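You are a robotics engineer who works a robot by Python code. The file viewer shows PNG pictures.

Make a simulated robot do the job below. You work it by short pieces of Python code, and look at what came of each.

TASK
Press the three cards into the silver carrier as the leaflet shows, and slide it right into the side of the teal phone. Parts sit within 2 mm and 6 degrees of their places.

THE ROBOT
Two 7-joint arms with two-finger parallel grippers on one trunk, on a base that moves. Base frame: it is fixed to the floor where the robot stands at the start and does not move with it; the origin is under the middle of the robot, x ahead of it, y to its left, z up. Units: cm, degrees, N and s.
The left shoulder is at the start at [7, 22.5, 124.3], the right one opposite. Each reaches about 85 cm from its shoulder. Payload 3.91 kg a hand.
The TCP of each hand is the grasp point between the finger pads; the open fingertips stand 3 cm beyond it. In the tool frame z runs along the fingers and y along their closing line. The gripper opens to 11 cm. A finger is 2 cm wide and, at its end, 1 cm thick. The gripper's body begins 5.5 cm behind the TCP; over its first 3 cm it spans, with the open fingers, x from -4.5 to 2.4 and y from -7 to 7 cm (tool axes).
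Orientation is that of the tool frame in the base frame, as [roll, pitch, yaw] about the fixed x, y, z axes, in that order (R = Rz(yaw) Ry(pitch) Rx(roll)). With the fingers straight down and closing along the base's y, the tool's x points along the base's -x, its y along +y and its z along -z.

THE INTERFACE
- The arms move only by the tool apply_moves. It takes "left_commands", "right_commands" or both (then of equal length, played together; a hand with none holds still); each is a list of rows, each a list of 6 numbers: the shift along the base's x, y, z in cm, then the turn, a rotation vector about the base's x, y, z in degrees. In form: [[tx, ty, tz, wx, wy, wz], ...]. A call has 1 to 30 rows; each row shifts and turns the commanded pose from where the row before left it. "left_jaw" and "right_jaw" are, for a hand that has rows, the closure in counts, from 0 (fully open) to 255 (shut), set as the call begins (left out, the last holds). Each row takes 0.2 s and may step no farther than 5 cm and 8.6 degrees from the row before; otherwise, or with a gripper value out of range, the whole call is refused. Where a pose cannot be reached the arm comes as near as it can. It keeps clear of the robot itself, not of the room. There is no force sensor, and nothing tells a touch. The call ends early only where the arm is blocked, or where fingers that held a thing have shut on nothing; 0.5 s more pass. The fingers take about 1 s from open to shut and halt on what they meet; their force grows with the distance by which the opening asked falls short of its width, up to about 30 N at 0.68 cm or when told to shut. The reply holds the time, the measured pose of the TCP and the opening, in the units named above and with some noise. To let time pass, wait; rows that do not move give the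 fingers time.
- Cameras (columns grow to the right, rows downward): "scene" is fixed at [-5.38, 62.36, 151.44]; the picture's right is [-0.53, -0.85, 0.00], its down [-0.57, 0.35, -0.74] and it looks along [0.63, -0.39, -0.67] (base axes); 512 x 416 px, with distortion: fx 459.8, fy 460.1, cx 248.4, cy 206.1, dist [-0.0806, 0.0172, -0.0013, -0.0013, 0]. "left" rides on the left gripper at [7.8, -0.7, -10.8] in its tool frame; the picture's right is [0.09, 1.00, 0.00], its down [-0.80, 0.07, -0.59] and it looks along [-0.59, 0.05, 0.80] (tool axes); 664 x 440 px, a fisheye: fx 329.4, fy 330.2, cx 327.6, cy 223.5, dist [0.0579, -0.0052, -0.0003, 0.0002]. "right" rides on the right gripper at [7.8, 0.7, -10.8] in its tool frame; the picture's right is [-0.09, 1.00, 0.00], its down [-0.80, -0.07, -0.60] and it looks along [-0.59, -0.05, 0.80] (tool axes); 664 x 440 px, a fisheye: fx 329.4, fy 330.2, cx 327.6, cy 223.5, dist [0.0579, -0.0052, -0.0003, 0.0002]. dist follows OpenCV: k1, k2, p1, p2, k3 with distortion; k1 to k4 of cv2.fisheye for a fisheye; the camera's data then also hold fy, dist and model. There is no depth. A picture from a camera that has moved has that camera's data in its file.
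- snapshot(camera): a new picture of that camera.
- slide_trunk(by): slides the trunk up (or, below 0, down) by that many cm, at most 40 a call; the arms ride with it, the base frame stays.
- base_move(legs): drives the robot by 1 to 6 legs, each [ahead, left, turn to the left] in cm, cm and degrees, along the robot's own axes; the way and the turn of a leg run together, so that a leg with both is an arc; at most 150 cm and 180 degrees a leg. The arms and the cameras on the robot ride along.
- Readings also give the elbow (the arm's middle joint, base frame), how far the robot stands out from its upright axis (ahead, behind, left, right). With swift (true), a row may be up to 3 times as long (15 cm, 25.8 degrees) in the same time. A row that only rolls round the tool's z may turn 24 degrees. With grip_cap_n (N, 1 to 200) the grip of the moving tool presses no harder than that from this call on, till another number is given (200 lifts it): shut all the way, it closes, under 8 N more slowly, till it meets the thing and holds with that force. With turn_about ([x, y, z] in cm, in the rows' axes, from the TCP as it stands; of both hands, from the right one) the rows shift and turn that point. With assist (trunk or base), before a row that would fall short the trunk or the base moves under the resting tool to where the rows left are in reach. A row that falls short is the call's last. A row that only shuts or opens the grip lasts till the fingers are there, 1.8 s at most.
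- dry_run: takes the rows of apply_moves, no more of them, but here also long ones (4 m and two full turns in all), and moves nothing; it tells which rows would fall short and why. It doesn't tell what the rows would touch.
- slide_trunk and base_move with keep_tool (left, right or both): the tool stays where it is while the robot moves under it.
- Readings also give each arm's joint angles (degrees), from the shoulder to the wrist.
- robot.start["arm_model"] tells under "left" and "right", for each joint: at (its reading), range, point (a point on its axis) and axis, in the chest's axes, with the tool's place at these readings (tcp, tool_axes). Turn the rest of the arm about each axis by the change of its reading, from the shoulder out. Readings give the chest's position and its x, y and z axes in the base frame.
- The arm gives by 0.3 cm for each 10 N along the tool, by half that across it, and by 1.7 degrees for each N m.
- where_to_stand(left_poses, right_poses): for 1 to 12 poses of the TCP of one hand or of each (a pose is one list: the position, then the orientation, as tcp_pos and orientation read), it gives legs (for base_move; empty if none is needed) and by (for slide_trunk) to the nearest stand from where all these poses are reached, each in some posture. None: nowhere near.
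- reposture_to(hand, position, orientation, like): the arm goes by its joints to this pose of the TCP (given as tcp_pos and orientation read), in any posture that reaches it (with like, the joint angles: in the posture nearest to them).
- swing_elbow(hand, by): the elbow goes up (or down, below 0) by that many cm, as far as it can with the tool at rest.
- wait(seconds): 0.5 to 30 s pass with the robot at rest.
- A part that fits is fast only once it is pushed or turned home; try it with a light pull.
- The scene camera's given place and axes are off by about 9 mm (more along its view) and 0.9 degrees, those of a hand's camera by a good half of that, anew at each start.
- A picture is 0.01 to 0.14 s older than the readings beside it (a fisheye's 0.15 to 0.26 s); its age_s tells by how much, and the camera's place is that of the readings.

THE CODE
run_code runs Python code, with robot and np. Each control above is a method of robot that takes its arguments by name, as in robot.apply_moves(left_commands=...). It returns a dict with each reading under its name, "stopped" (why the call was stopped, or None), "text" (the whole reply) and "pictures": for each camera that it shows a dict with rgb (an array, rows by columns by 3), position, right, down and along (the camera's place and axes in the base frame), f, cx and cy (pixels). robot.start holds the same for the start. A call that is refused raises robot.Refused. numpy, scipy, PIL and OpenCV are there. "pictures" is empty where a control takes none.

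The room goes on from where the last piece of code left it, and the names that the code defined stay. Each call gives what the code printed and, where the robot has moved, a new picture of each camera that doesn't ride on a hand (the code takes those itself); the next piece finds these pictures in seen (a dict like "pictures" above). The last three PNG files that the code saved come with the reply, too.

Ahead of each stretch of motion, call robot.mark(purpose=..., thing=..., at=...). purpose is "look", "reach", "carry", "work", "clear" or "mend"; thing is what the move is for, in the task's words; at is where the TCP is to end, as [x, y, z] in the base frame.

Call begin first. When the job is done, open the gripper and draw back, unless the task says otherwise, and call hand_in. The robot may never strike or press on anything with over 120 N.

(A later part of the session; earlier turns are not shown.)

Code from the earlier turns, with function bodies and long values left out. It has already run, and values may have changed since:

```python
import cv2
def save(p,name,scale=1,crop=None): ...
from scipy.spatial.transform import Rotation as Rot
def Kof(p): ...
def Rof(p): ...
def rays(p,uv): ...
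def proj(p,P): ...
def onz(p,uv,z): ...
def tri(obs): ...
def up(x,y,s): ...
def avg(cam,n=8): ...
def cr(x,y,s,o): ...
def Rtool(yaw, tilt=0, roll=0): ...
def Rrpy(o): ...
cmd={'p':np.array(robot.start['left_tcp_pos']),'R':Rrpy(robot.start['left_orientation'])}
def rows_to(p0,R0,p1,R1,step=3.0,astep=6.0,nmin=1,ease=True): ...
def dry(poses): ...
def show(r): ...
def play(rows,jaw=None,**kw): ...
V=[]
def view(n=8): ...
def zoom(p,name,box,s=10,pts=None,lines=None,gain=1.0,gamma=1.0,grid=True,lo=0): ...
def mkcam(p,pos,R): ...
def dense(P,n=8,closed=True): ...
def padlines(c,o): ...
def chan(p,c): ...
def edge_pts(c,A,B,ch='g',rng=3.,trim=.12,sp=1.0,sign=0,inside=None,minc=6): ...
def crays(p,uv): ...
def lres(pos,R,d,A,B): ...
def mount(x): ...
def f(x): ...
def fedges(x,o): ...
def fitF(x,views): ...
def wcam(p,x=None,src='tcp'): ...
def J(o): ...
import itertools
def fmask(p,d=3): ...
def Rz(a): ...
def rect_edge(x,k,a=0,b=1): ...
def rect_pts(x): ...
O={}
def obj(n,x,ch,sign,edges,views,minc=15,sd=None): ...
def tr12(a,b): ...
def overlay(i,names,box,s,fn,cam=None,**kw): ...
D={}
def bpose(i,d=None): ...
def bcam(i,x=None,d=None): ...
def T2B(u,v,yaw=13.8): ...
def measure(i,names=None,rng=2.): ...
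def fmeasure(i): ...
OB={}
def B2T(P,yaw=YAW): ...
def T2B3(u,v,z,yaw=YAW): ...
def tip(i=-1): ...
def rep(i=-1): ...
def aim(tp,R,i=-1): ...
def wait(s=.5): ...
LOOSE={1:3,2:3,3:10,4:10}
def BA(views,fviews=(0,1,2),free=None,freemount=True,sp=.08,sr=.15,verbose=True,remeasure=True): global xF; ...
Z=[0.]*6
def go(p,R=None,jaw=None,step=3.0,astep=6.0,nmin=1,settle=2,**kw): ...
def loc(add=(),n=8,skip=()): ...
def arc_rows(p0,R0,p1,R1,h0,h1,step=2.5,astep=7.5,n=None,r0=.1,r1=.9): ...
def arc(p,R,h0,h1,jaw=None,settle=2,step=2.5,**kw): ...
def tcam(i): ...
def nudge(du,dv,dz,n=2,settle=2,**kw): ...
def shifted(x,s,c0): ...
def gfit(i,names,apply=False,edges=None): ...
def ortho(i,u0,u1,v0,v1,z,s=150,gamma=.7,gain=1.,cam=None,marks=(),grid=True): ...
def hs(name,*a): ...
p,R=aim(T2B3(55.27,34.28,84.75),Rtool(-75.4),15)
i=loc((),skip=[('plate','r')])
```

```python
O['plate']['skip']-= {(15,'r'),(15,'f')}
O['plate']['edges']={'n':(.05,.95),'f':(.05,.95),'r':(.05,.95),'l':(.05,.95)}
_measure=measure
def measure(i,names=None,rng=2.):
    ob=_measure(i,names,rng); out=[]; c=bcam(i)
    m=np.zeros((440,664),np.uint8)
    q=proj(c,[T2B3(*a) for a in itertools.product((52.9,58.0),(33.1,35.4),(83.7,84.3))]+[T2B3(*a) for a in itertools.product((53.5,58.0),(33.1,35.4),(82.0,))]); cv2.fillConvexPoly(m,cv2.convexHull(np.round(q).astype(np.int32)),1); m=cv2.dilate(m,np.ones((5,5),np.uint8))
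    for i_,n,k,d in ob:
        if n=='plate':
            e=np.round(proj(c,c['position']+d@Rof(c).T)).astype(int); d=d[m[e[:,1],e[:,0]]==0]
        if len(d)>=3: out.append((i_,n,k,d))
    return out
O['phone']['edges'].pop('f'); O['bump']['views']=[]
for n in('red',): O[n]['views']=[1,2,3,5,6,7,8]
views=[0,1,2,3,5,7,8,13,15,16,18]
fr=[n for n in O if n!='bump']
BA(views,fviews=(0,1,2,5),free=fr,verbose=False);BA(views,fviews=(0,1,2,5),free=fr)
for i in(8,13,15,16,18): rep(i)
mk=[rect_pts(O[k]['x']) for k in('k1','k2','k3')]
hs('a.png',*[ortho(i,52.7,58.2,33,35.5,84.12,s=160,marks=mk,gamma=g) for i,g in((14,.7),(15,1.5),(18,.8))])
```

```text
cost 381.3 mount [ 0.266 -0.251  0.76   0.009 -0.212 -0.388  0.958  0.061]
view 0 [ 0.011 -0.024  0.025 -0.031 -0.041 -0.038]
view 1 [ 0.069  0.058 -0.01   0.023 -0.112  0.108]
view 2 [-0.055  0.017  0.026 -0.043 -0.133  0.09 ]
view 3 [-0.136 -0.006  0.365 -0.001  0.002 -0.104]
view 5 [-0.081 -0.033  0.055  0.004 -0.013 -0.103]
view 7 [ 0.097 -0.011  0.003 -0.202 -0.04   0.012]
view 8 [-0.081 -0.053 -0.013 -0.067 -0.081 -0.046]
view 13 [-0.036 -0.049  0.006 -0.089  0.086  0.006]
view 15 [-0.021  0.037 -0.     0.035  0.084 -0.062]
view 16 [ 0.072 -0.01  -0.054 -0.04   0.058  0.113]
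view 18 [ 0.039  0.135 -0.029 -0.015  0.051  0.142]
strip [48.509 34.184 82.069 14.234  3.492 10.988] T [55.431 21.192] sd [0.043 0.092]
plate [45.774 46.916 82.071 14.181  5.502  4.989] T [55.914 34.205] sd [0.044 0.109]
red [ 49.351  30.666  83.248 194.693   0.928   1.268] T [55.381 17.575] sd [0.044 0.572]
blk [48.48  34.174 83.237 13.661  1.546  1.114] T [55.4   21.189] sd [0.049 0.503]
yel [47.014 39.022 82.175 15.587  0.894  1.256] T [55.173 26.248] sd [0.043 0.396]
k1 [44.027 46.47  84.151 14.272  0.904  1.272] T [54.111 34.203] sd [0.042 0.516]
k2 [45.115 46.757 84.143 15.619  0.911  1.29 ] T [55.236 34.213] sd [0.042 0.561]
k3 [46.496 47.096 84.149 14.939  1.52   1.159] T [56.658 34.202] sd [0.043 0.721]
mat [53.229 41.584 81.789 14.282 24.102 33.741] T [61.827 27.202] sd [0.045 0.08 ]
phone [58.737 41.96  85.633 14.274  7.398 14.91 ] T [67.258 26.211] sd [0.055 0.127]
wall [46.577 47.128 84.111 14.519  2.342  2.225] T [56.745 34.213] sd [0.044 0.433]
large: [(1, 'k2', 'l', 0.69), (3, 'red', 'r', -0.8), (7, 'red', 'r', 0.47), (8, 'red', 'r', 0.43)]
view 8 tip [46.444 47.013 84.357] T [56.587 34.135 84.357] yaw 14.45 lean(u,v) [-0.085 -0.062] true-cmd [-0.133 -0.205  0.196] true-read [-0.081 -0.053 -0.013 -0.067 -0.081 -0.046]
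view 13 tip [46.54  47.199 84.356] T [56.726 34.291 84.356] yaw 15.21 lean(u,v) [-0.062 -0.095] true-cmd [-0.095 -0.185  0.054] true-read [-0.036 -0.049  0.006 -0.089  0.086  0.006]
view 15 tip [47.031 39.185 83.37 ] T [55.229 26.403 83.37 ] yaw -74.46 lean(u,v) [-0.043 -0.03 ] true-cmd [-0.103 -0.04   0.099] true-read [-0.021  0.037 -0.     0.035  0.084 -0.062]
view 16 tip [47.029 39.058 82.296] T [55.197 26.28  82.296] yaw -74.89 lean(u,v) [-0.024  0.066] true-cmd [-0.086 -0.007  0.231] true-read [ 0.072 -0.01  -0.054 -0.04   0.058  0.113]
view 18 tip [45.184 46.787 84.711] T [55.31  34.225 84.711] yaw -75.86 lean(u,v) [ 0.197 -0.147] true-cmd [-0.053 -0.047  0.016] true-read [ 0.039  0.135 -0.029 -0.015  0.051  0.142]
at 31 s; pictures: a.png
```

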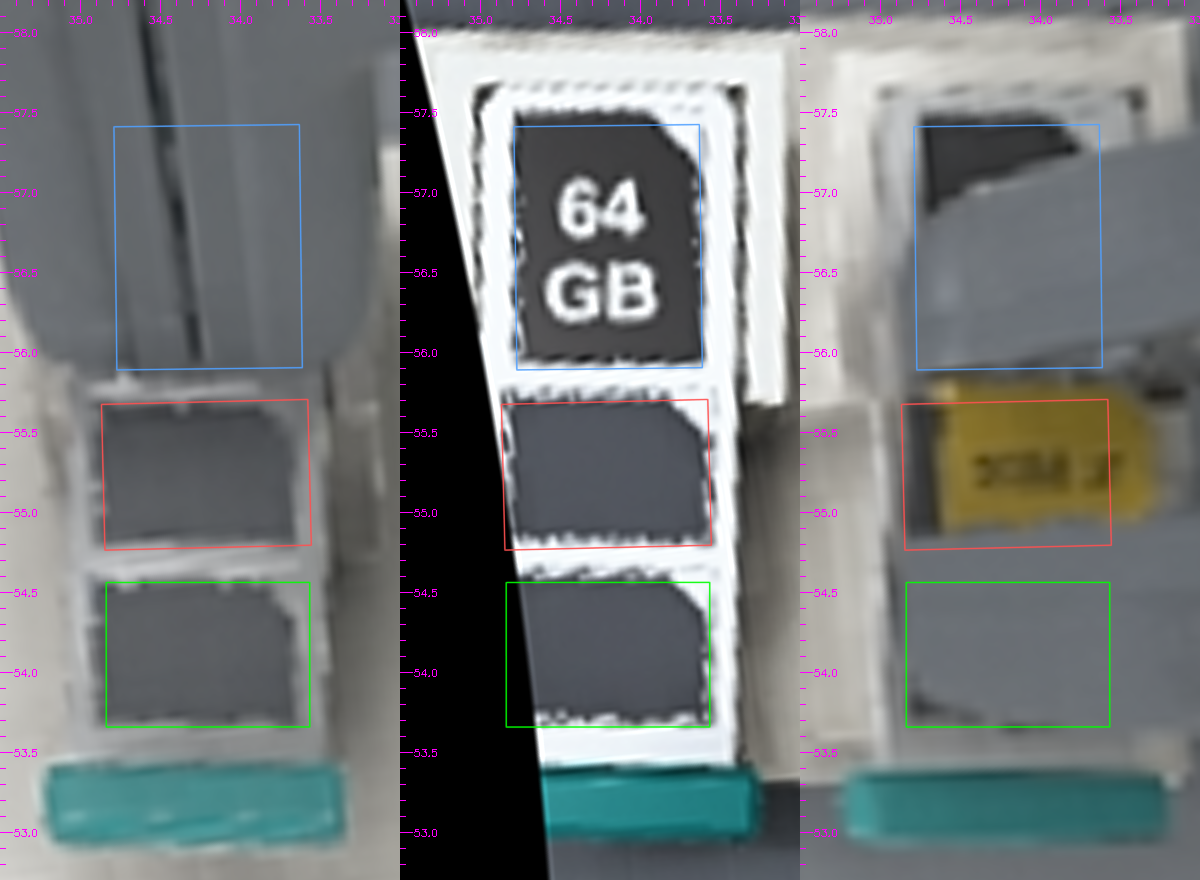

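```python
c=tcam(18); zc=3.21-.05
for nm,A,B in(('near',[.63,-.3,zc],[.63,.35,zc]),('far',[-.63,-.3,zc],[-.63,.15,zc]),('right',[.5,.44,zc],[-.3,.44,zc])):
    e=edge_pts(c,A,B,(.5,.5,-1),3,0,1,1,[0,0,zc],10); P=onz(c,e,zc); print(nm,P.mean(0),len(e))
c=bcam(18)
e=edge_pts(c,T2B3(54.95,34.85,84.15),T2B3(55.6,34.85,84.15),'g',2,0,1,-1,T2B3(55.2,34.2,84.15),10); print('k2 left',B2T(onz(c,e,84.15)).mean(0))
for i in(15,18):
    c=bcam(i)
    e=edge_pts(c,T2B3(57.5,34.05,84.15),T2B3(57.5,34.65,84.15),'g',3,0,1,-1,T2B3(55.2,34.2,84.15),10); print(i,'k3 far',B2T(onz(c,e,84.15)).mean(0))
    for u in(52.97,53.4):
        e=edge_pts(c,T2B3(u,33.5,84.2),T2B3(u,34.45,84.2),'R',3,0,1,-1,T2B3(53.2,34.2,84.2),10); print(i,'cap',B2T(onz(c,e,84.2)).mean(0))
```

```text
near [0.632 0.025 3.16 ] 14
far [-0.648 -0.074  3.16 ] 9
right [0.1   0.435 3.16 ] 14
k2 left [55.405 34.86  84.15 ]
15 k3 far [57.5  34.35 84.15]
15 cap [52.971 33.975 84.2  ]
15 cap [53.422 33.975 84.2  ]
18 k3 far [57.492 34.351 84.15 ]
18 cap [52.951 33.974 84.2  ]
18 cap [53.402 33.975 84.2  ]
at 31 s; pictures: none, as the robot has not moved
```

```python
nudge(-.07,0,-.31,n=3)
i=loc(())
def capu(i):
    c=bcam(i); o=[]
    for u in(52.97,53.4):
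        e=edge_pts(c,T2B3(u,33.5,84.2),T2B3(u,34.45,84.2),'R',3,0,1,-1,T2B3(53.2,34.2,84.2),10); o.append(B2T(onz(c,e,84.2))[:,0].mean())
    print('cap u',np.round(o,3))
capu(i)
hs('a.png',*[ortho(j,52.7,58.2,33,35.5,84.15,s=160,marks=mk,gamma=.8) for j in(18,i)])
```

```text
t 32.1 stop None tcp [44.95, 46.72, 87.37] [179.8, -0.2, 104.0] open 0.79 | cmd [45.164 46.805 87.385] J [-52.4, 130.0, 5.5, 92.5, -35.3, 20.6, 49.4] chest [0.36, 0.23, 124.27] [0.24, 0.01, -0.3]
view 19 cam in tool [  7.6    -0.695 -10.796]
cost 12.3 mount 
large: []
view 19 tip [45.02  46.669 84.347] T [55.122 34.151 84.347] yaw -75.87 lean(u,v) [ 0.198 -0.103] true-cmd [-0.147 -0.148 -0.038] true-read [ 0.067 -0.063 -0.023 -0.026  0.094  0.13 ]
cap u [52.856 53.301]
at 32 s; pictures: scene, a.png
```

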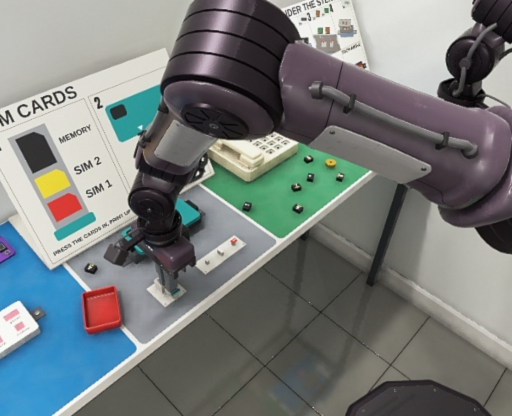

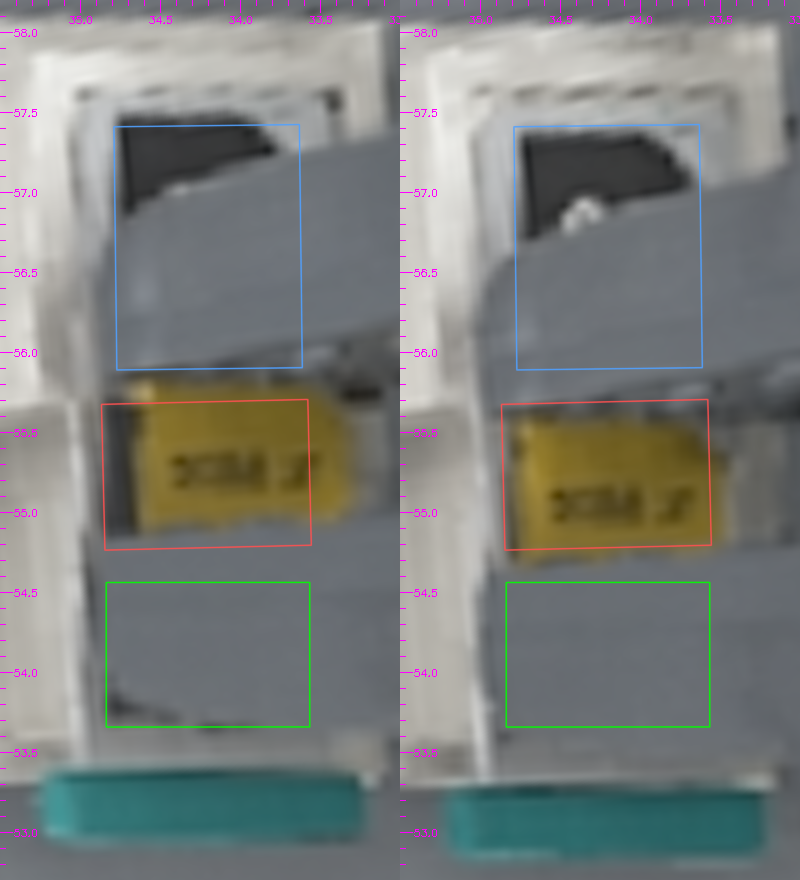

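```python
robot.mark(purpose='clear',thing='yellow SIM 2 card',at=[float(x) for x in cmd['p']])
play([Z,Z,Z],jaw=J(1.25))
i=loc(()); capu(i)
hs('a.png',*[ortho(j,52.7,58.2,33,35.5,84.15,s=180,gamma=.8) for j in(19,i)])
```

```text
t 33.1 stop None tcp [44.95, 46.77, 87.36] [179.9, -0.2, 104.0] open 1.3 | cmd [45.164 46.805 87.385] J [-52.4, 130.0, 5.5, 92.4, -35.3, 20.8, 49.3] chest [0.36, 0.23, 124.27] [0.24, 0.01, -0.3]
view 20 cam in tool [  7.699  -0.617 -10.804]
cost 15.3 mount 
large: []
view 20 tip [45.048 46.676 84.352] T [55.152 34.151 84.352] yaw -75.86 lean(u,v) [ 0.214 -0.07 ] true-cmd [-0.117 -0.14  -0.033] true-read [ 0.097 -0.105 -0.008  0.007  0.033  0.135]
Traceback (most recent call last):
  File "code38", line 4, in <module>
    i=loc(()); capu(i)
               ~~~~^^^
  File "code37", line 7, in capu
    e=edge_pts(c,T2B3(u,33.5,84.2),T2B3(u,34.45,84.2),'R',3,0,1,-1,T2B3(53.2,34.2,84.2),10); o.append(B2T(onz(c,e,84.2))[:,0].mean())
                                                                                                          ~~~^^^^^^^^^^
  File "code2", line 20, in onz
    d=rays(p,uv); t=(z-p['position'][2])/d[:,2]; return p['position']+d*t[:,None]
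  File "code2", line 10, in rays
    n=n.reshape(-1,2); d=np.c_[n,np.ones(len(n))]@Rof(p).T
      ^^^^^^^^^
AttributeError: 'NoneType' object has no attribute 'reshape'
at 33 s; pictures: scene
```

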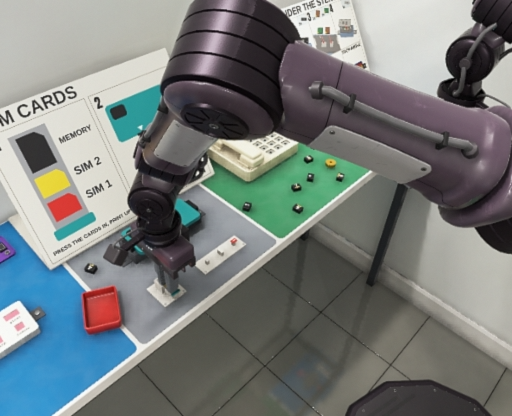

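```python
hs('a.png',*[ortho(j,52.4,58.2,33,35.5,84.15,s=180,gamma=.8) for j in(18,19,20)]); zoom(V[20],'b.png',(270,150,400,230),10,gamma=.8)
```

```text
at 33 s; pictures: a.png, b.png
```

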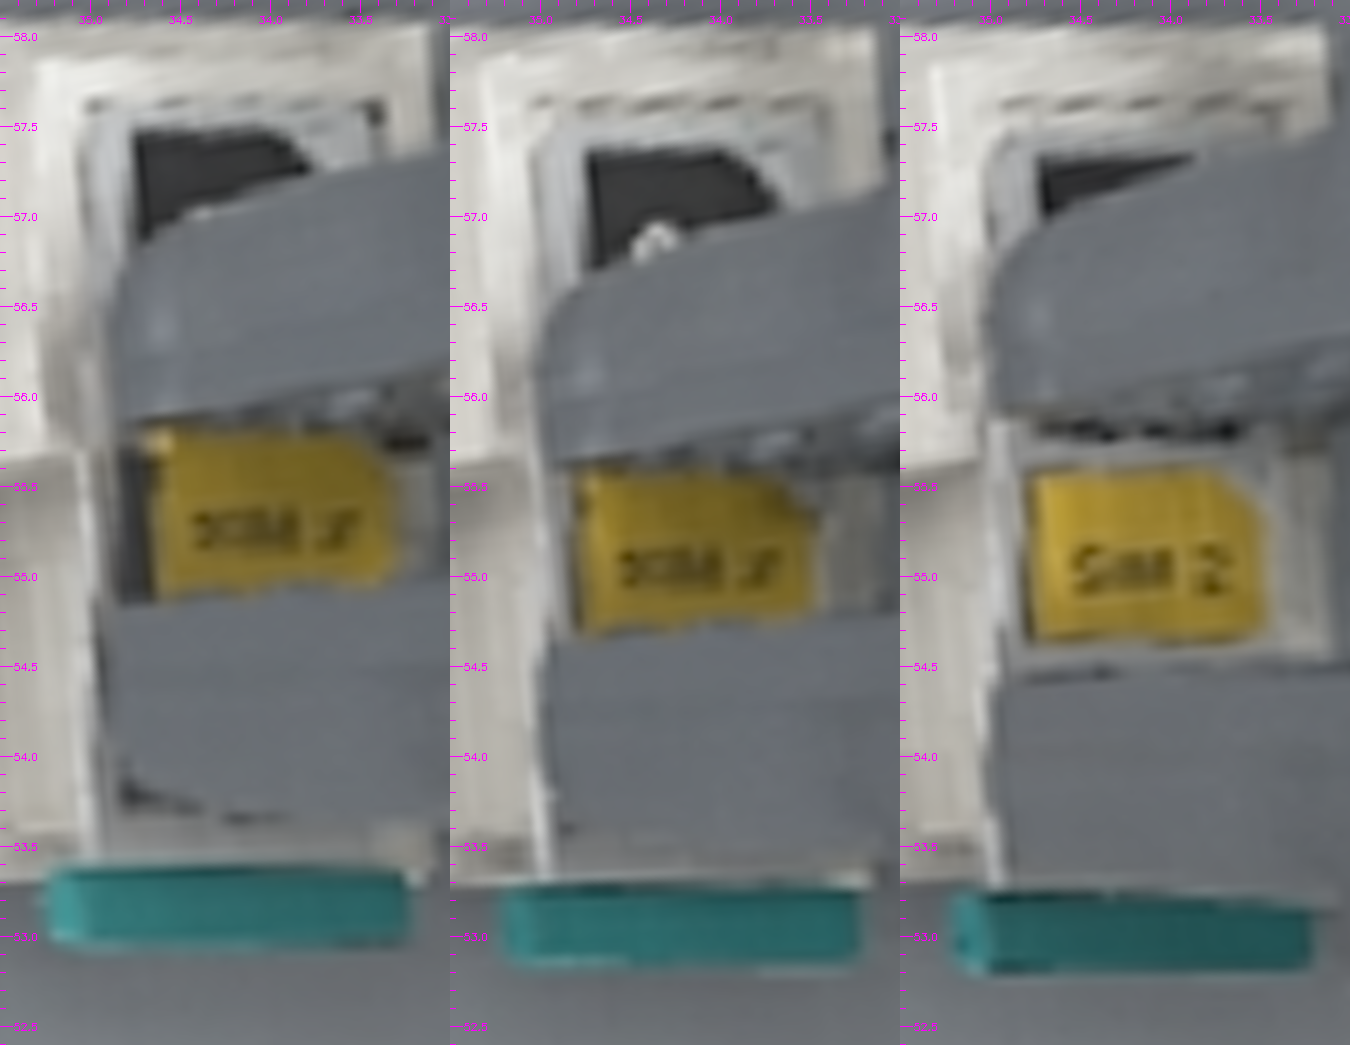

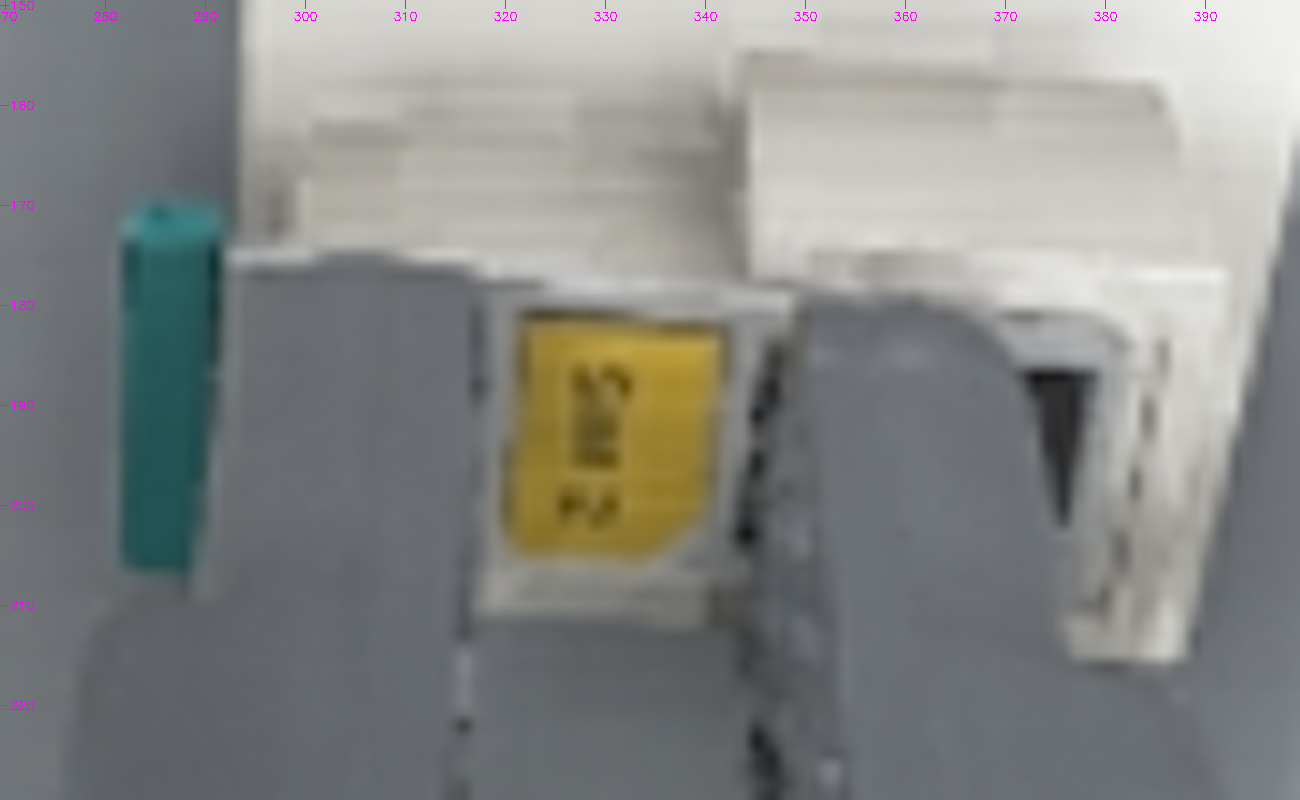

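```python
robot.mark(purpose='work',thing='yellow SIM 2 card',at=[45.05,46.7,87.35])
d=T2B3(-.03,0,0); e=T2B3(0,.02,0)
play([[0,0,.3,0,0,0],[d[0],d[1],.25,0,0,0]])
play([Z,[0,0,-.25,0,0,0],[0,0,-.22,0,0,0],[e[0],e[1],-.2,0,0,0],[e[0],e[1],-.18,0,0,0],[0,0,-.15,0,0,0],Z,Z],jaw=255)
i=loc(())
hs('a.png',*[ortho(j,52.4,58.2,33,35.5,84.15,s=180,gamma=.8) for j in(20,i)])
```

```text
t 34.0 stop None tcp [45.06, 46.76, 88.0] [179.9, -0.2, 104.0] open 1.3 | cmd [45.135 46.797 87.935] J [-51.2, 130.0, 5.2, 92.8, -36.0, 21.2, 49.1] chest [0.35, 0.24, 124.27] [0.24, 0.01, -0.3]
t 36.1 stop None tcp [45.17, 46.64, 87.41] [-180.0, -0.1, 104.2] open 0.04 | cmd [45.125 46.836 86.935] J [-52.9, 130.0, 5.7, 91.8, -35.2, 21.2, 49.1] chest [0.33, 0.21, 124.3] [0.24, 0.01, -0.3]
view 21 cam in tool [  7.872  -0.746 -10.656]
cost 11.7 mount 
large: []
view 21 tip [45.093 46.711 84.346] T [55.204 34.174 84.346] yaw -75.87 lean(u,v) [0.128 0.07 ] true-cmd [-0.027 -0.13   0.411] true-read [-0.072  0.066 -0.064  0.01   0.075 -0.065]
at 36 s; pictures: scene, a.png
```

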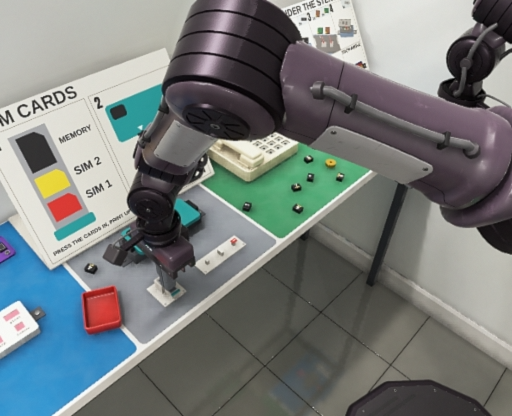

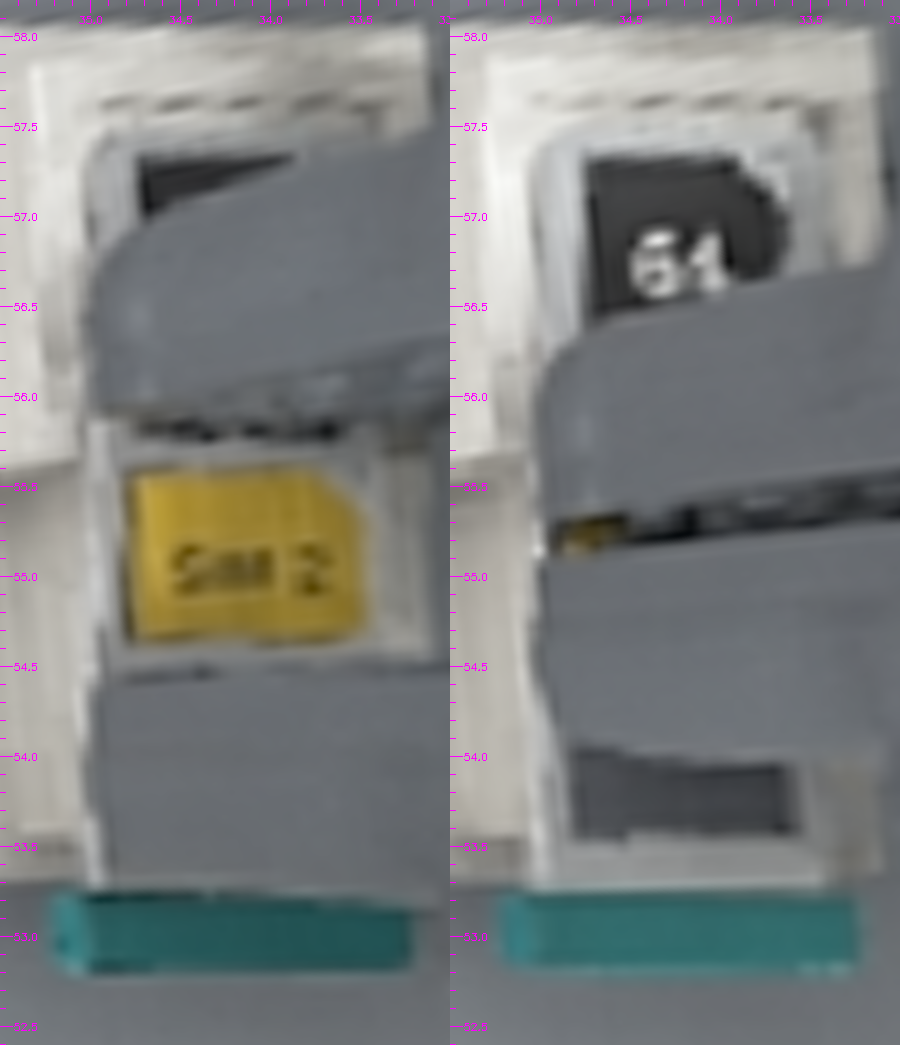

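```python
p,R=aim(T2B3(55.0,17.575,84.3),Rtool(-165.3),20)
rows=arc_rows(cmd['p'],cmd['R'],p,R,4,3,astep=8.4,r0=.12,r1=.97); print(len(rows))
dr=robot.dry_run(left_commands=rows+[[0,0,-1,0,0,0]])['text']; print(dr)
if 'every row' in dr:
    robot.mark(purpose='reach',thing='red SIM 1 card',at=[float(p[0]),float(p[1]),86.35])
    play([[0,0,.6,0,0,0]])
    rows=arc_rows(cmd['p'],cmd['R'],p,R,3.5,3,astep=8.4,r0=.08,r1=.97)
    play(rows+[Z,Z],jaw=J(2.0))
    O['red']['views']+=[]
    i=loc(('red',))
    overlay(i,list(O),(0,0,664,440),2,'b.png',grid=False); overlay(i,['red','strip'],(280,120,390,230),10,'a.png',gamma=.8)
    hs('c.png',*[ortho(j,52.4,58.2,33,35.5,84.15,s=180,gamma=1) for j in(20,i)])
```

```text
19
every row is in reach
t 36.8 stop None tcp [45.07, 46.82, 87.64] [-179.9, -0.1, 104.2] open 0.05 | cmd [45.125 46.836 87.535] J [-52.0, 129.9, 5.5, 92.3, -35.8, 21.2, 49.0] chest [0.55, 0.2, 124.34] [0.24, 0.01, -0.3]
t 41.0 stop None tcp [48.91, 30.51, 87.53] [179.9, 0.2, 15.0] open 1.93 | cmd [49.098 30.713 87.333] J [-63.3, 141.7, 27.2, 96.8, -42.9, 15.7, -21.5] chest [0.59, 0.16, 124.17] [0.24, 0.01, -0.3]
view 22 cam in tool [  7.912  -0.636 -10.889]
cost 92.0 mount 
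large: [(22, 'red', 'n', -0.92)]
view 22 tip [48.827 30.495 84.517] T [54.831 17.538 84.517] yaw -166.25 lean(u,v) [-0.133  0.06 ] true-cmd [-0.27  -0.21   0.184] true-read [-0.081 -0.007 -0.013  0.003 -0.145 -1.251]
at 41 s; pictures: scene, b.png, a.png, c.png
```

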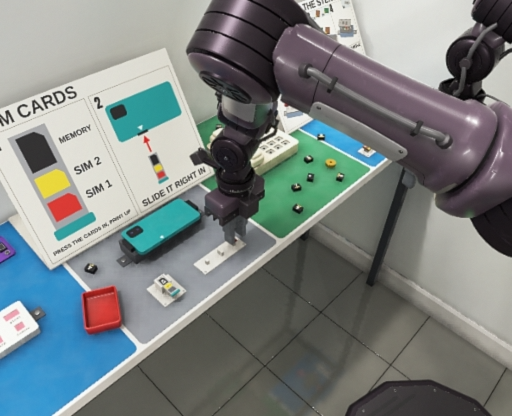

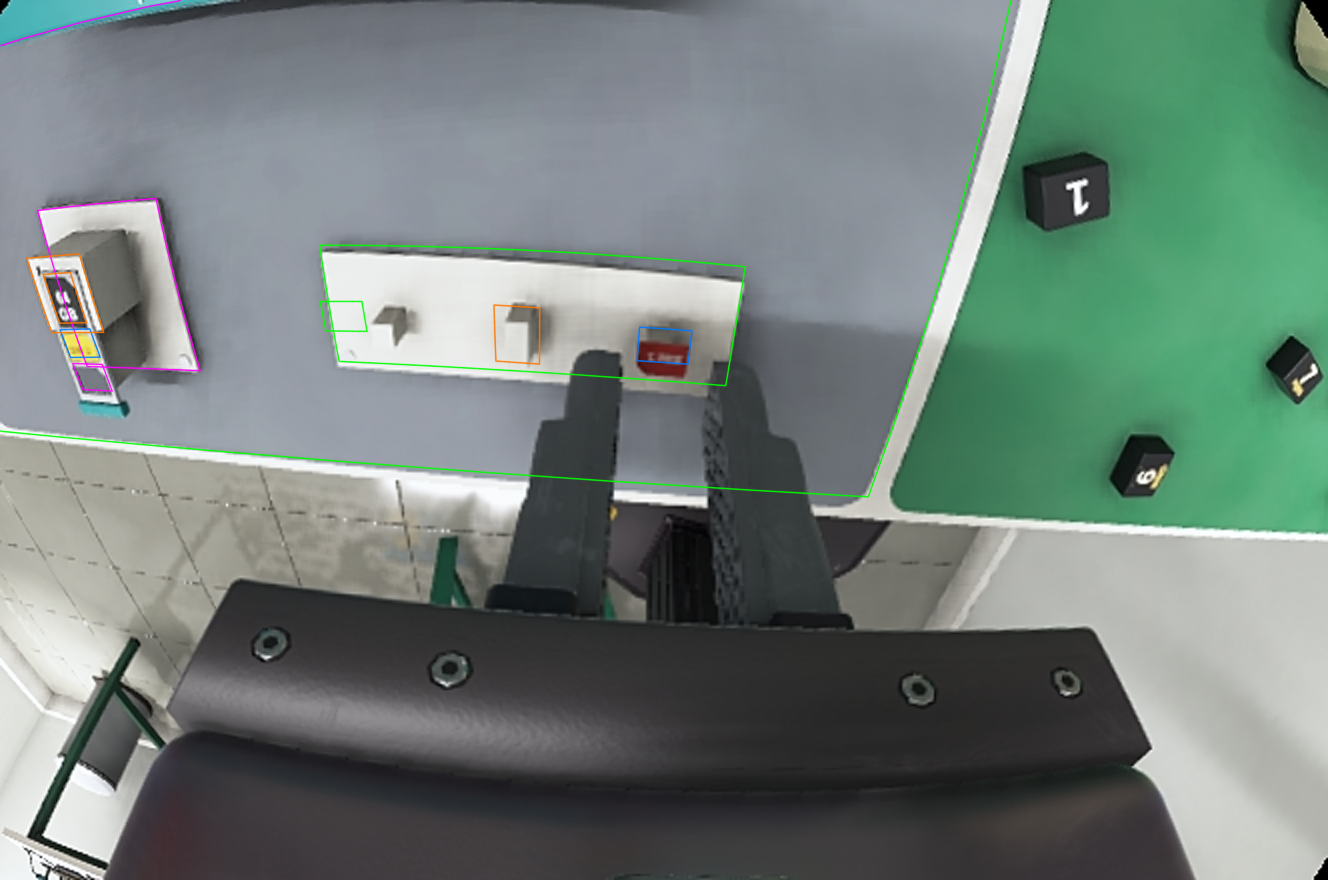

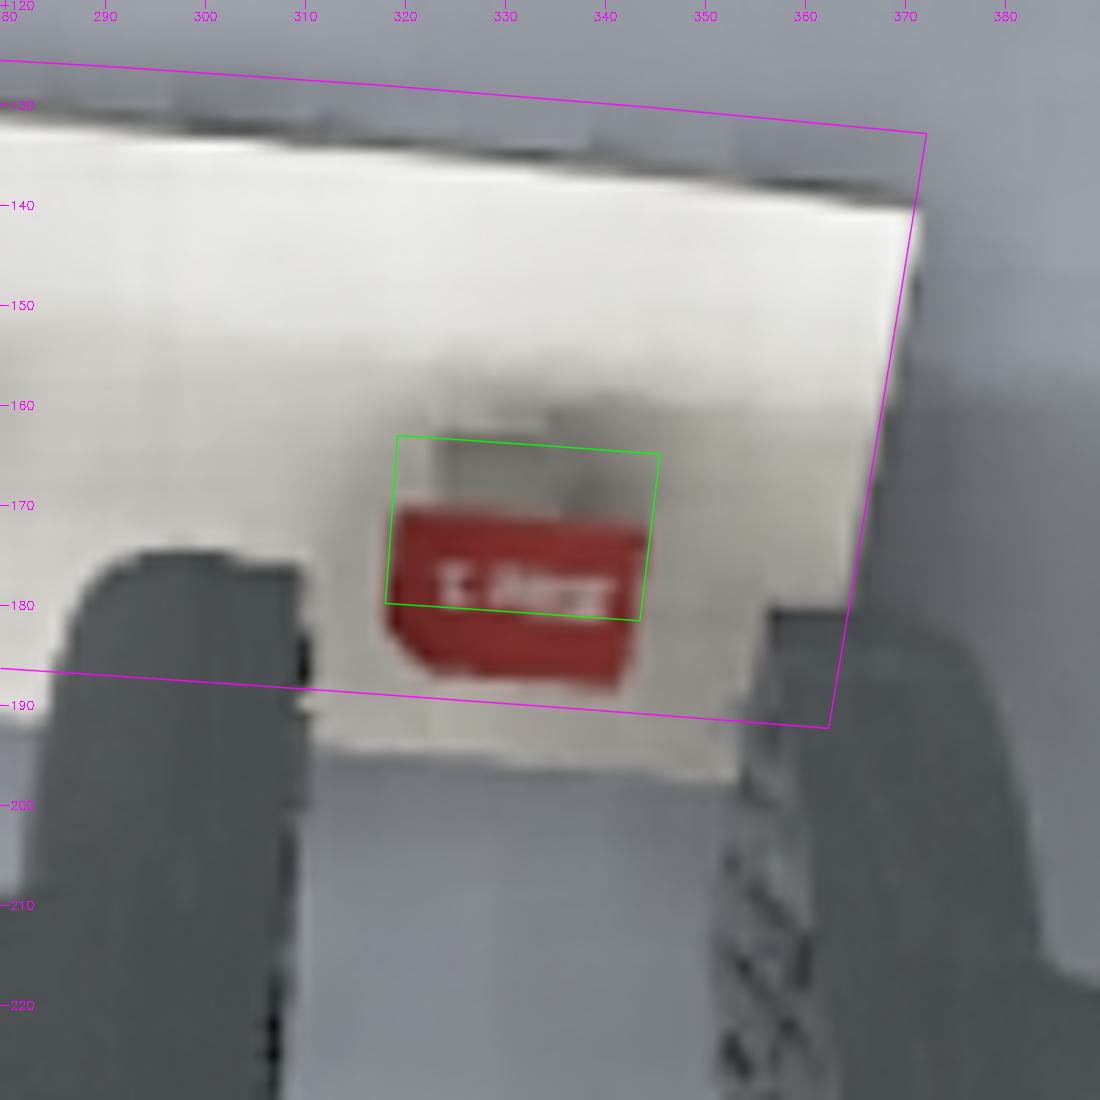

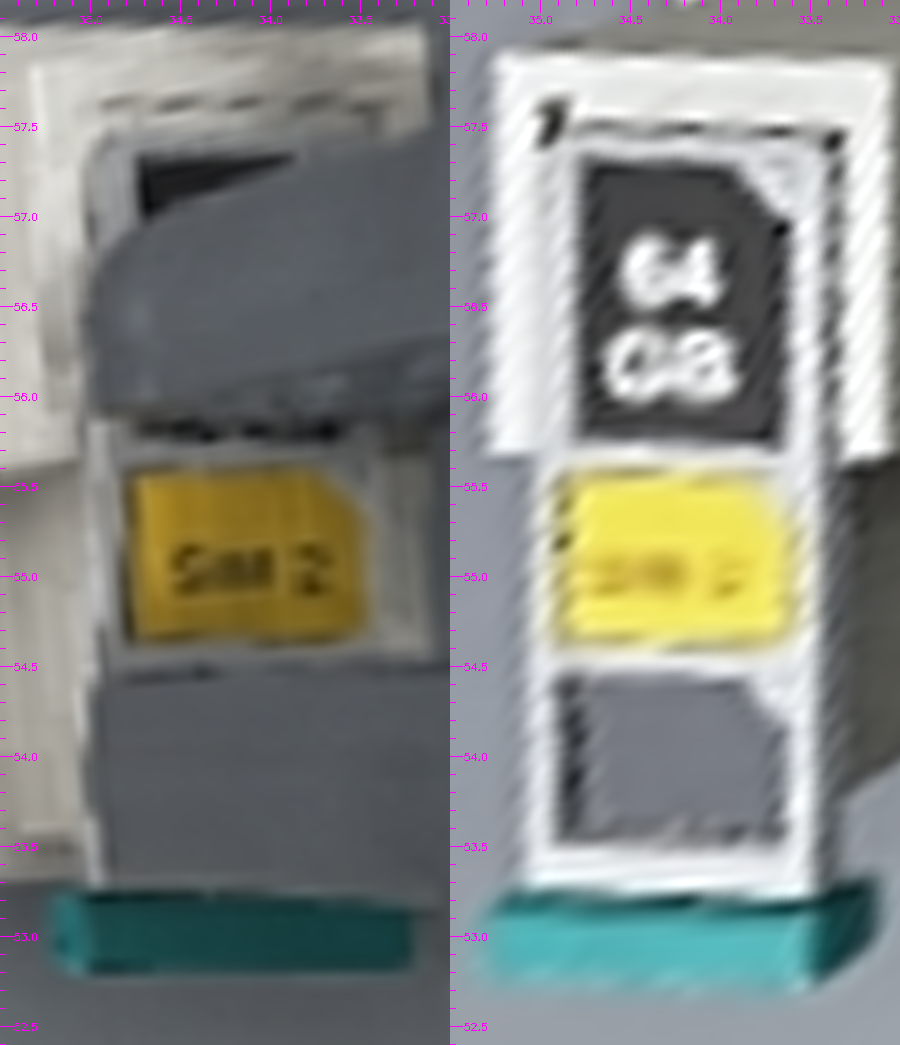

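```python
def reloc(i,d0):
    D[i]=np.array(d0,float)
    OB[i]=measure(i,rng=4.); BA([i],free=[],freemount=False,verbose=False,remeasure=False,fviews=())
    BA([i],free=[],freemount=False,verbose=False,fviews=()); BA([i],free=[],freemount=False,fviews=()); rep(i)
LOOSE[22]=3
reloc(22,np.r_[T2B3(.33,0,0),0,0,0])
views=[0,1,2,3,5,7,8,13,15,16,18,20,22]
BA(views,fviews=(0,1,2,5,22),free=fr,verbose=False);BA(views,fviews=(0,1,2,5,22),free=fr)
for i in(8,13,16,20,22): rep(i)
overlay(22,list(O),(0,0,664,440),2,'b.png',grid=False); overlay(22,['red','strip'],(280,120,390,230),10,'a.png',gamma=.8)
```

```text
cost 21.2 mount 
large: []
view 22 tip [49.198 30.567 84.476] T [55.209 17.516 84.476] yaw -165.01 lean(u,v) [-0.045  0.366] true-cmd [ 0.118 -0.139  0.142] true-read [ 0.306  0.064 -0.054  0.015  0.177 -0.01 ]
cost 429.3 mount [ 0.272 -0.248  0.75   0.019 -0.205 -0.375  0.958  0.068]
view 0 [ 0.004 -0.01   0.034 -0.017 -0.039 -0.048]
view 1 [ 0.06   0.073 -0.005  0.029 -0.097  0.091]
view 2 [-0.07   0.023  0.025 -0.025 -0.117  0.08 ]
view 3 [-0.151  0.002  0.362  0.01   0.025 -0.115]
view 5 [-0.096 -0.025  0.053  0.016  0.003 -0.114]
view 7 [ 0.086  0.003  0.003 -0.196 -0.034 -0.005]
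view 8 [-0.092 -0.04  -0.013 -0.059 -0.08  -0.064]
view 13 [-0.048 -0.035  0.006 -0.079  0.085 -0.011]
view 15 [-0.04   0.042  0.001  0.042  0.089 -0.07 ]
view 16 [ 0.054 -0.004 -0.052 -0.028  0.072  0.093]
view 18 [ 0.024  0.147 -0.026 -0.024  0.053  0.126]
view 20 [ 0.081 -0.094 -0.006 -0.006  0.029  0.123]
view 22 [ 0.278  0.065 -0.058  0.012  0.227 -0.051]
strip [48.486 34.191 82.074 14.218  3.49  10.989] T [55.41  21.204] sd [0.041 0.087]
plate [45.758 46.929 82.071 14.155  5.499  4.992] T [55.902 34.222] sd [0.041 0.101]
red [ 49.327  30.668  83.254 194.672   0.926   1.26 ] T [55.358 17.583] sd [0.041 0.507]
blk [48.458 34.18  83.241 13.637  1.546  1.114] T [55.381 21.2  ] sd [0.046 0.502]
yel [46.994 39.03  82.178 15.562  0.895  1.257] T [55.155 26.262] sd [0.041 0.395]
k1 [44.01  46.484 84.155 14.242  0.904  1.273] T [54.098 34.221] sd [0.04  0.516]
k2 [45.098 46.77  84.146 15.588  0.912  1.291] T [55.223 34.23 ] sd [0.04 0.56]
k3 [46.48  47.109 84.152 14.907  1.52   1.16 ] T [56.646 34.218] sd [0.041 0.721]
mat [53.213 41.592 81.797 14.259 24.114 33.747] T [61.814 27.214] sd [0.042 0.076]
phone [58.729 41.965 85.633 14.208  7.407 14.914] T [67.252 26.217] sd [0.04  0.119]
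wall [46.564 47.141 84.113 14.48   2.337  2.226] T [56.735 34.229] sd [0.042 0.433]
large: [(1, 'k2', 'l', 0.7), (3, 'red', 'r', -0.67), (7, 'red', 'r', 0.55), (8, 'red', 'r', 0.52)]
view 8 tip [46.432 47.027 84.357] T [56.579 34.151 84.357] yaw 14.44 lean(u,v) [-0.077 -0.063] true-cmd [-0.145 -0.192  0.196] true-read [-0.092 -0.04  -0.013 -0.059 -0.08  -0.064]
view 13 tip [46.528 47.213 84.356] T [56.718 34.308 84.356] yaw 15.19 lean(u,v) [-0.052 -0.098] true-cmd [-0.107 -0.171  0.055] true-read [-0.048 -0.035  0.006 -0.079  0.085 -0.011]
view 16 tip [47.01  39.064 82.298] T [55.18  26.29  82.298] yaw -74.91 lean(u,v) [-0.01   0.077] true-cmd [-0.104 -0.002  0.233] true-read [ 0.054 -0.004 -0.052 -0.028  0.072  0.093]
view 20 tip [45.032 46.687 84.354] T [55.139 34.166 84.354] yaw -75.88 lean(u,v) [ 0.201 -0.071] true-cmd [-0.133 -0.129 -0.031] true-read [ 0.081 -0.094 -0.006 -0.006  0.029  0.123]
view 22 tip [49.168 30.568 84.472] T [55.179 17.525 84.472] yaw -165.05 lean(u,v) [-0.035  0.416] true-cmd [ 0.09  -0.138  0.138] true-read [ 0.278  0.065 -0.058  0.012  0.227 -0.051]
at 41 s; pictures: b.png, a.png
```

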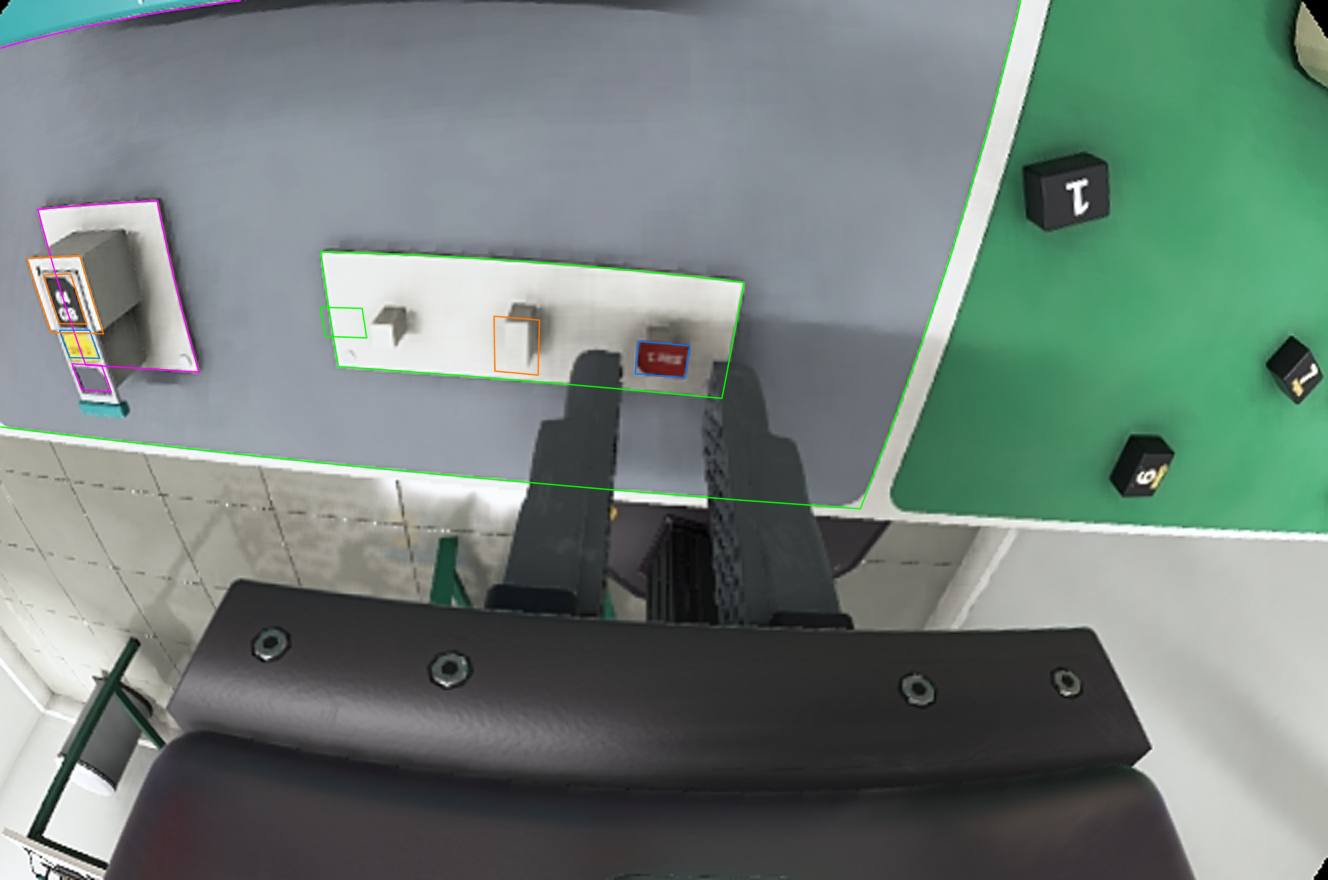

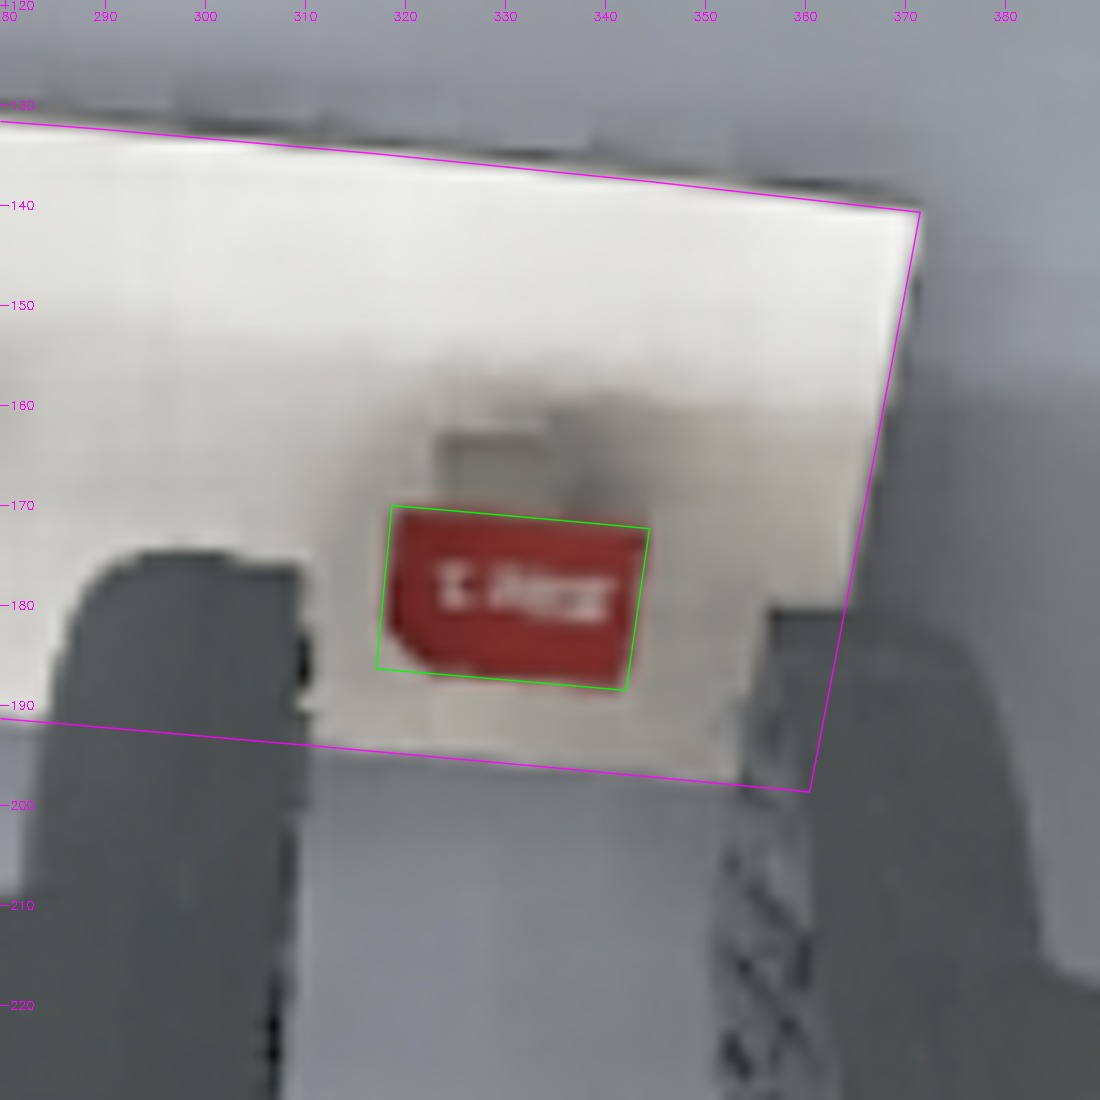

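```python
def loc(add=(),n=8,skip=(),d0=None):
    v=view(n); i=len(V)-1; LOOSE[i]=2.5
    for k in add: O[k]['views'].append(i)
    for o_,k in skip: O[o_].setdefault('skip',set()).add((i,k))
    if d0 is None: d0=np.r_[.14*(v['Rt'][:,0]-Rtool(14)[:,0]),0,0,0]-[.03,0,.02,0,0,0]
    reloc(i,d0); print('n edges',len(OB[i])); return i
p,R=aim(T2B3(55.06,17.583,83.39),Rtool(-165.3))
print(robot.dry_run(left_commands=rows_to(cmd['p'],cmd['R'],p,R,nmin=4))['text'])
go(p,R,nmin=4,settle=3)
i=loc(('red',)); gfit(i,['red'])
overlay(i,['red','strip'],(280,140,390,230),10,'a.png',gamma=.8)
```

```text
every row is in reach
t 42.4 stop None tcp [48.89, 30.65, 86.36] [179.6, -0.4, 14.5] open 1.93 | cmd [48.948 30.733 86.252] J [-64.8, 141.7, 26.9, 96.6, -41.3, 14.1, -21.9] chest [0.58, 0.18, 124.16] [0.24, 0.01, -0.3]
view 23 cam in tool [  7.895  -0.65  -10.7  ]
cost 21.4 mount 
large: []
view 23 tip [49.07  30.636 83.274] T [55.101 17.615 83.274] yaw -165.54 lean(u,v) [-0.114 -0.115] true-cmd [ 0.115 -0.093  0.022] true-read [ 0.173 -0.01  -0.086  0.205  0.348 -0.044]
n edges 15
view 23 ['red'] shift [-0.002  0.003 -0.771] rms 0.25 n 57
at 42 s; pictures: scene, a.png
```

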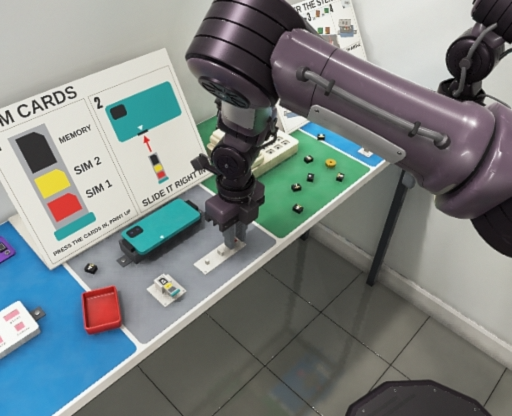

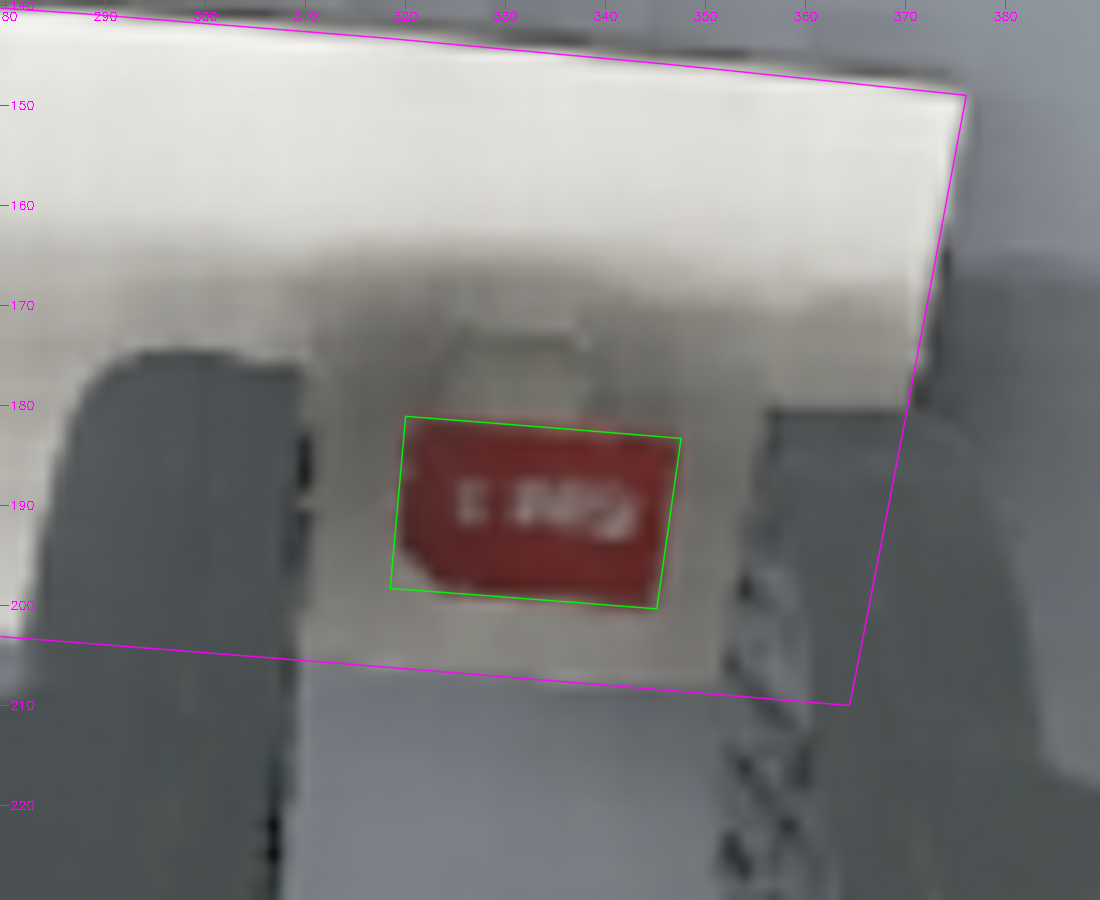

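```python
play([Z,Z],jaw=255,grip_cap_n=4)
i=loc(()); 
overlay(i,['red','strip'],(280,140,390,230),10,'a.png',gamma=.8)
p,R=aim(T2B3(53.98+.26,34.22,84.85),Rtool(14.3),13)
def arc_rows2(p0,p1,w,h0,h1,m,r0=.1,r1=.95,ez=.6):
    p1=np.asarray(p1,float); C=np.array([p0,p0+[0,0,h0],p1+[0,0,h1],p1])
    t=np.linspace(0,1,m+1); s=.6*t+.4*(3*t**2-2*t**3)
    P=np.stack([(1-s)**3,3*s*(1-s)**2,3*s**2*(1-s),s**3],1)@C
    tm=(t[1:]+t[:-1])/2; vel=np.clip(np.minimum(tm-r0,r1-tm)/.08,0,1); vel/=vel.sum()
    return np.c_[np.diff(P,axis=0),np.outer(vel,w)]
Rh=Rz(180)@cmd['R']; wr=Rot.from_matrix(R@Rh.T).as_rotvec(degrees=True); print(wr)
rows=arc_rows2(cmd['p'],p,np.array([0,0,180.]),5,3,27,.06,.98); rows[-3:,3:]+=wr/3
print(np.abs(rows).max(0), np.cumsum(rows,0)[:5])
print(robot.dry_run(left_commands=rows.tolist())['text'])
```

```text
t 44.2 stop None tcp [48.89, 30.69, 86.35] [179.6, -0.2, 14.5] open 1.2 | cmd [48.948 30.733 86.252] J [-64.9, 141.6, 26.9, 96.4, -41.3, 14.5, -22.1] chest [0.59, 0.18, 124.16] [0.24, 0.01, -0.3]
view 24 cam in tool [  7.762  -0.674 -10.838]
cost 12.7 mount 
large: []
view 24 tip [49.036 30.646 83.269] T [55.071 17.633 83.269] yaw -165.55 lean(u,v) [-0.268  0.097] true-cmd [ 0.09  -0.072  0.018] true-read [ 0.147 -0.029 -0.081  0.054  0.322 -0.049]
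n edges 11
[ 0.069 -0.593 -0.203]
[0.313 1.063 0.384 0.023 0.198 7.954] [[-0.008  0.027  0.348  0.     0.     0.   ]
 [-0.035  0.119  0.719  0.     0.     0.   ]
 [-0.086  0.293  1.102  0.     0.     3.241]
 [-0.165  0.562  1.486  0.     0.    10.164]
 [-0.275  0.935  1.862  0.     0.    18.118]]
every row is in reach
at 44 s; pictures: scene, a.png
```

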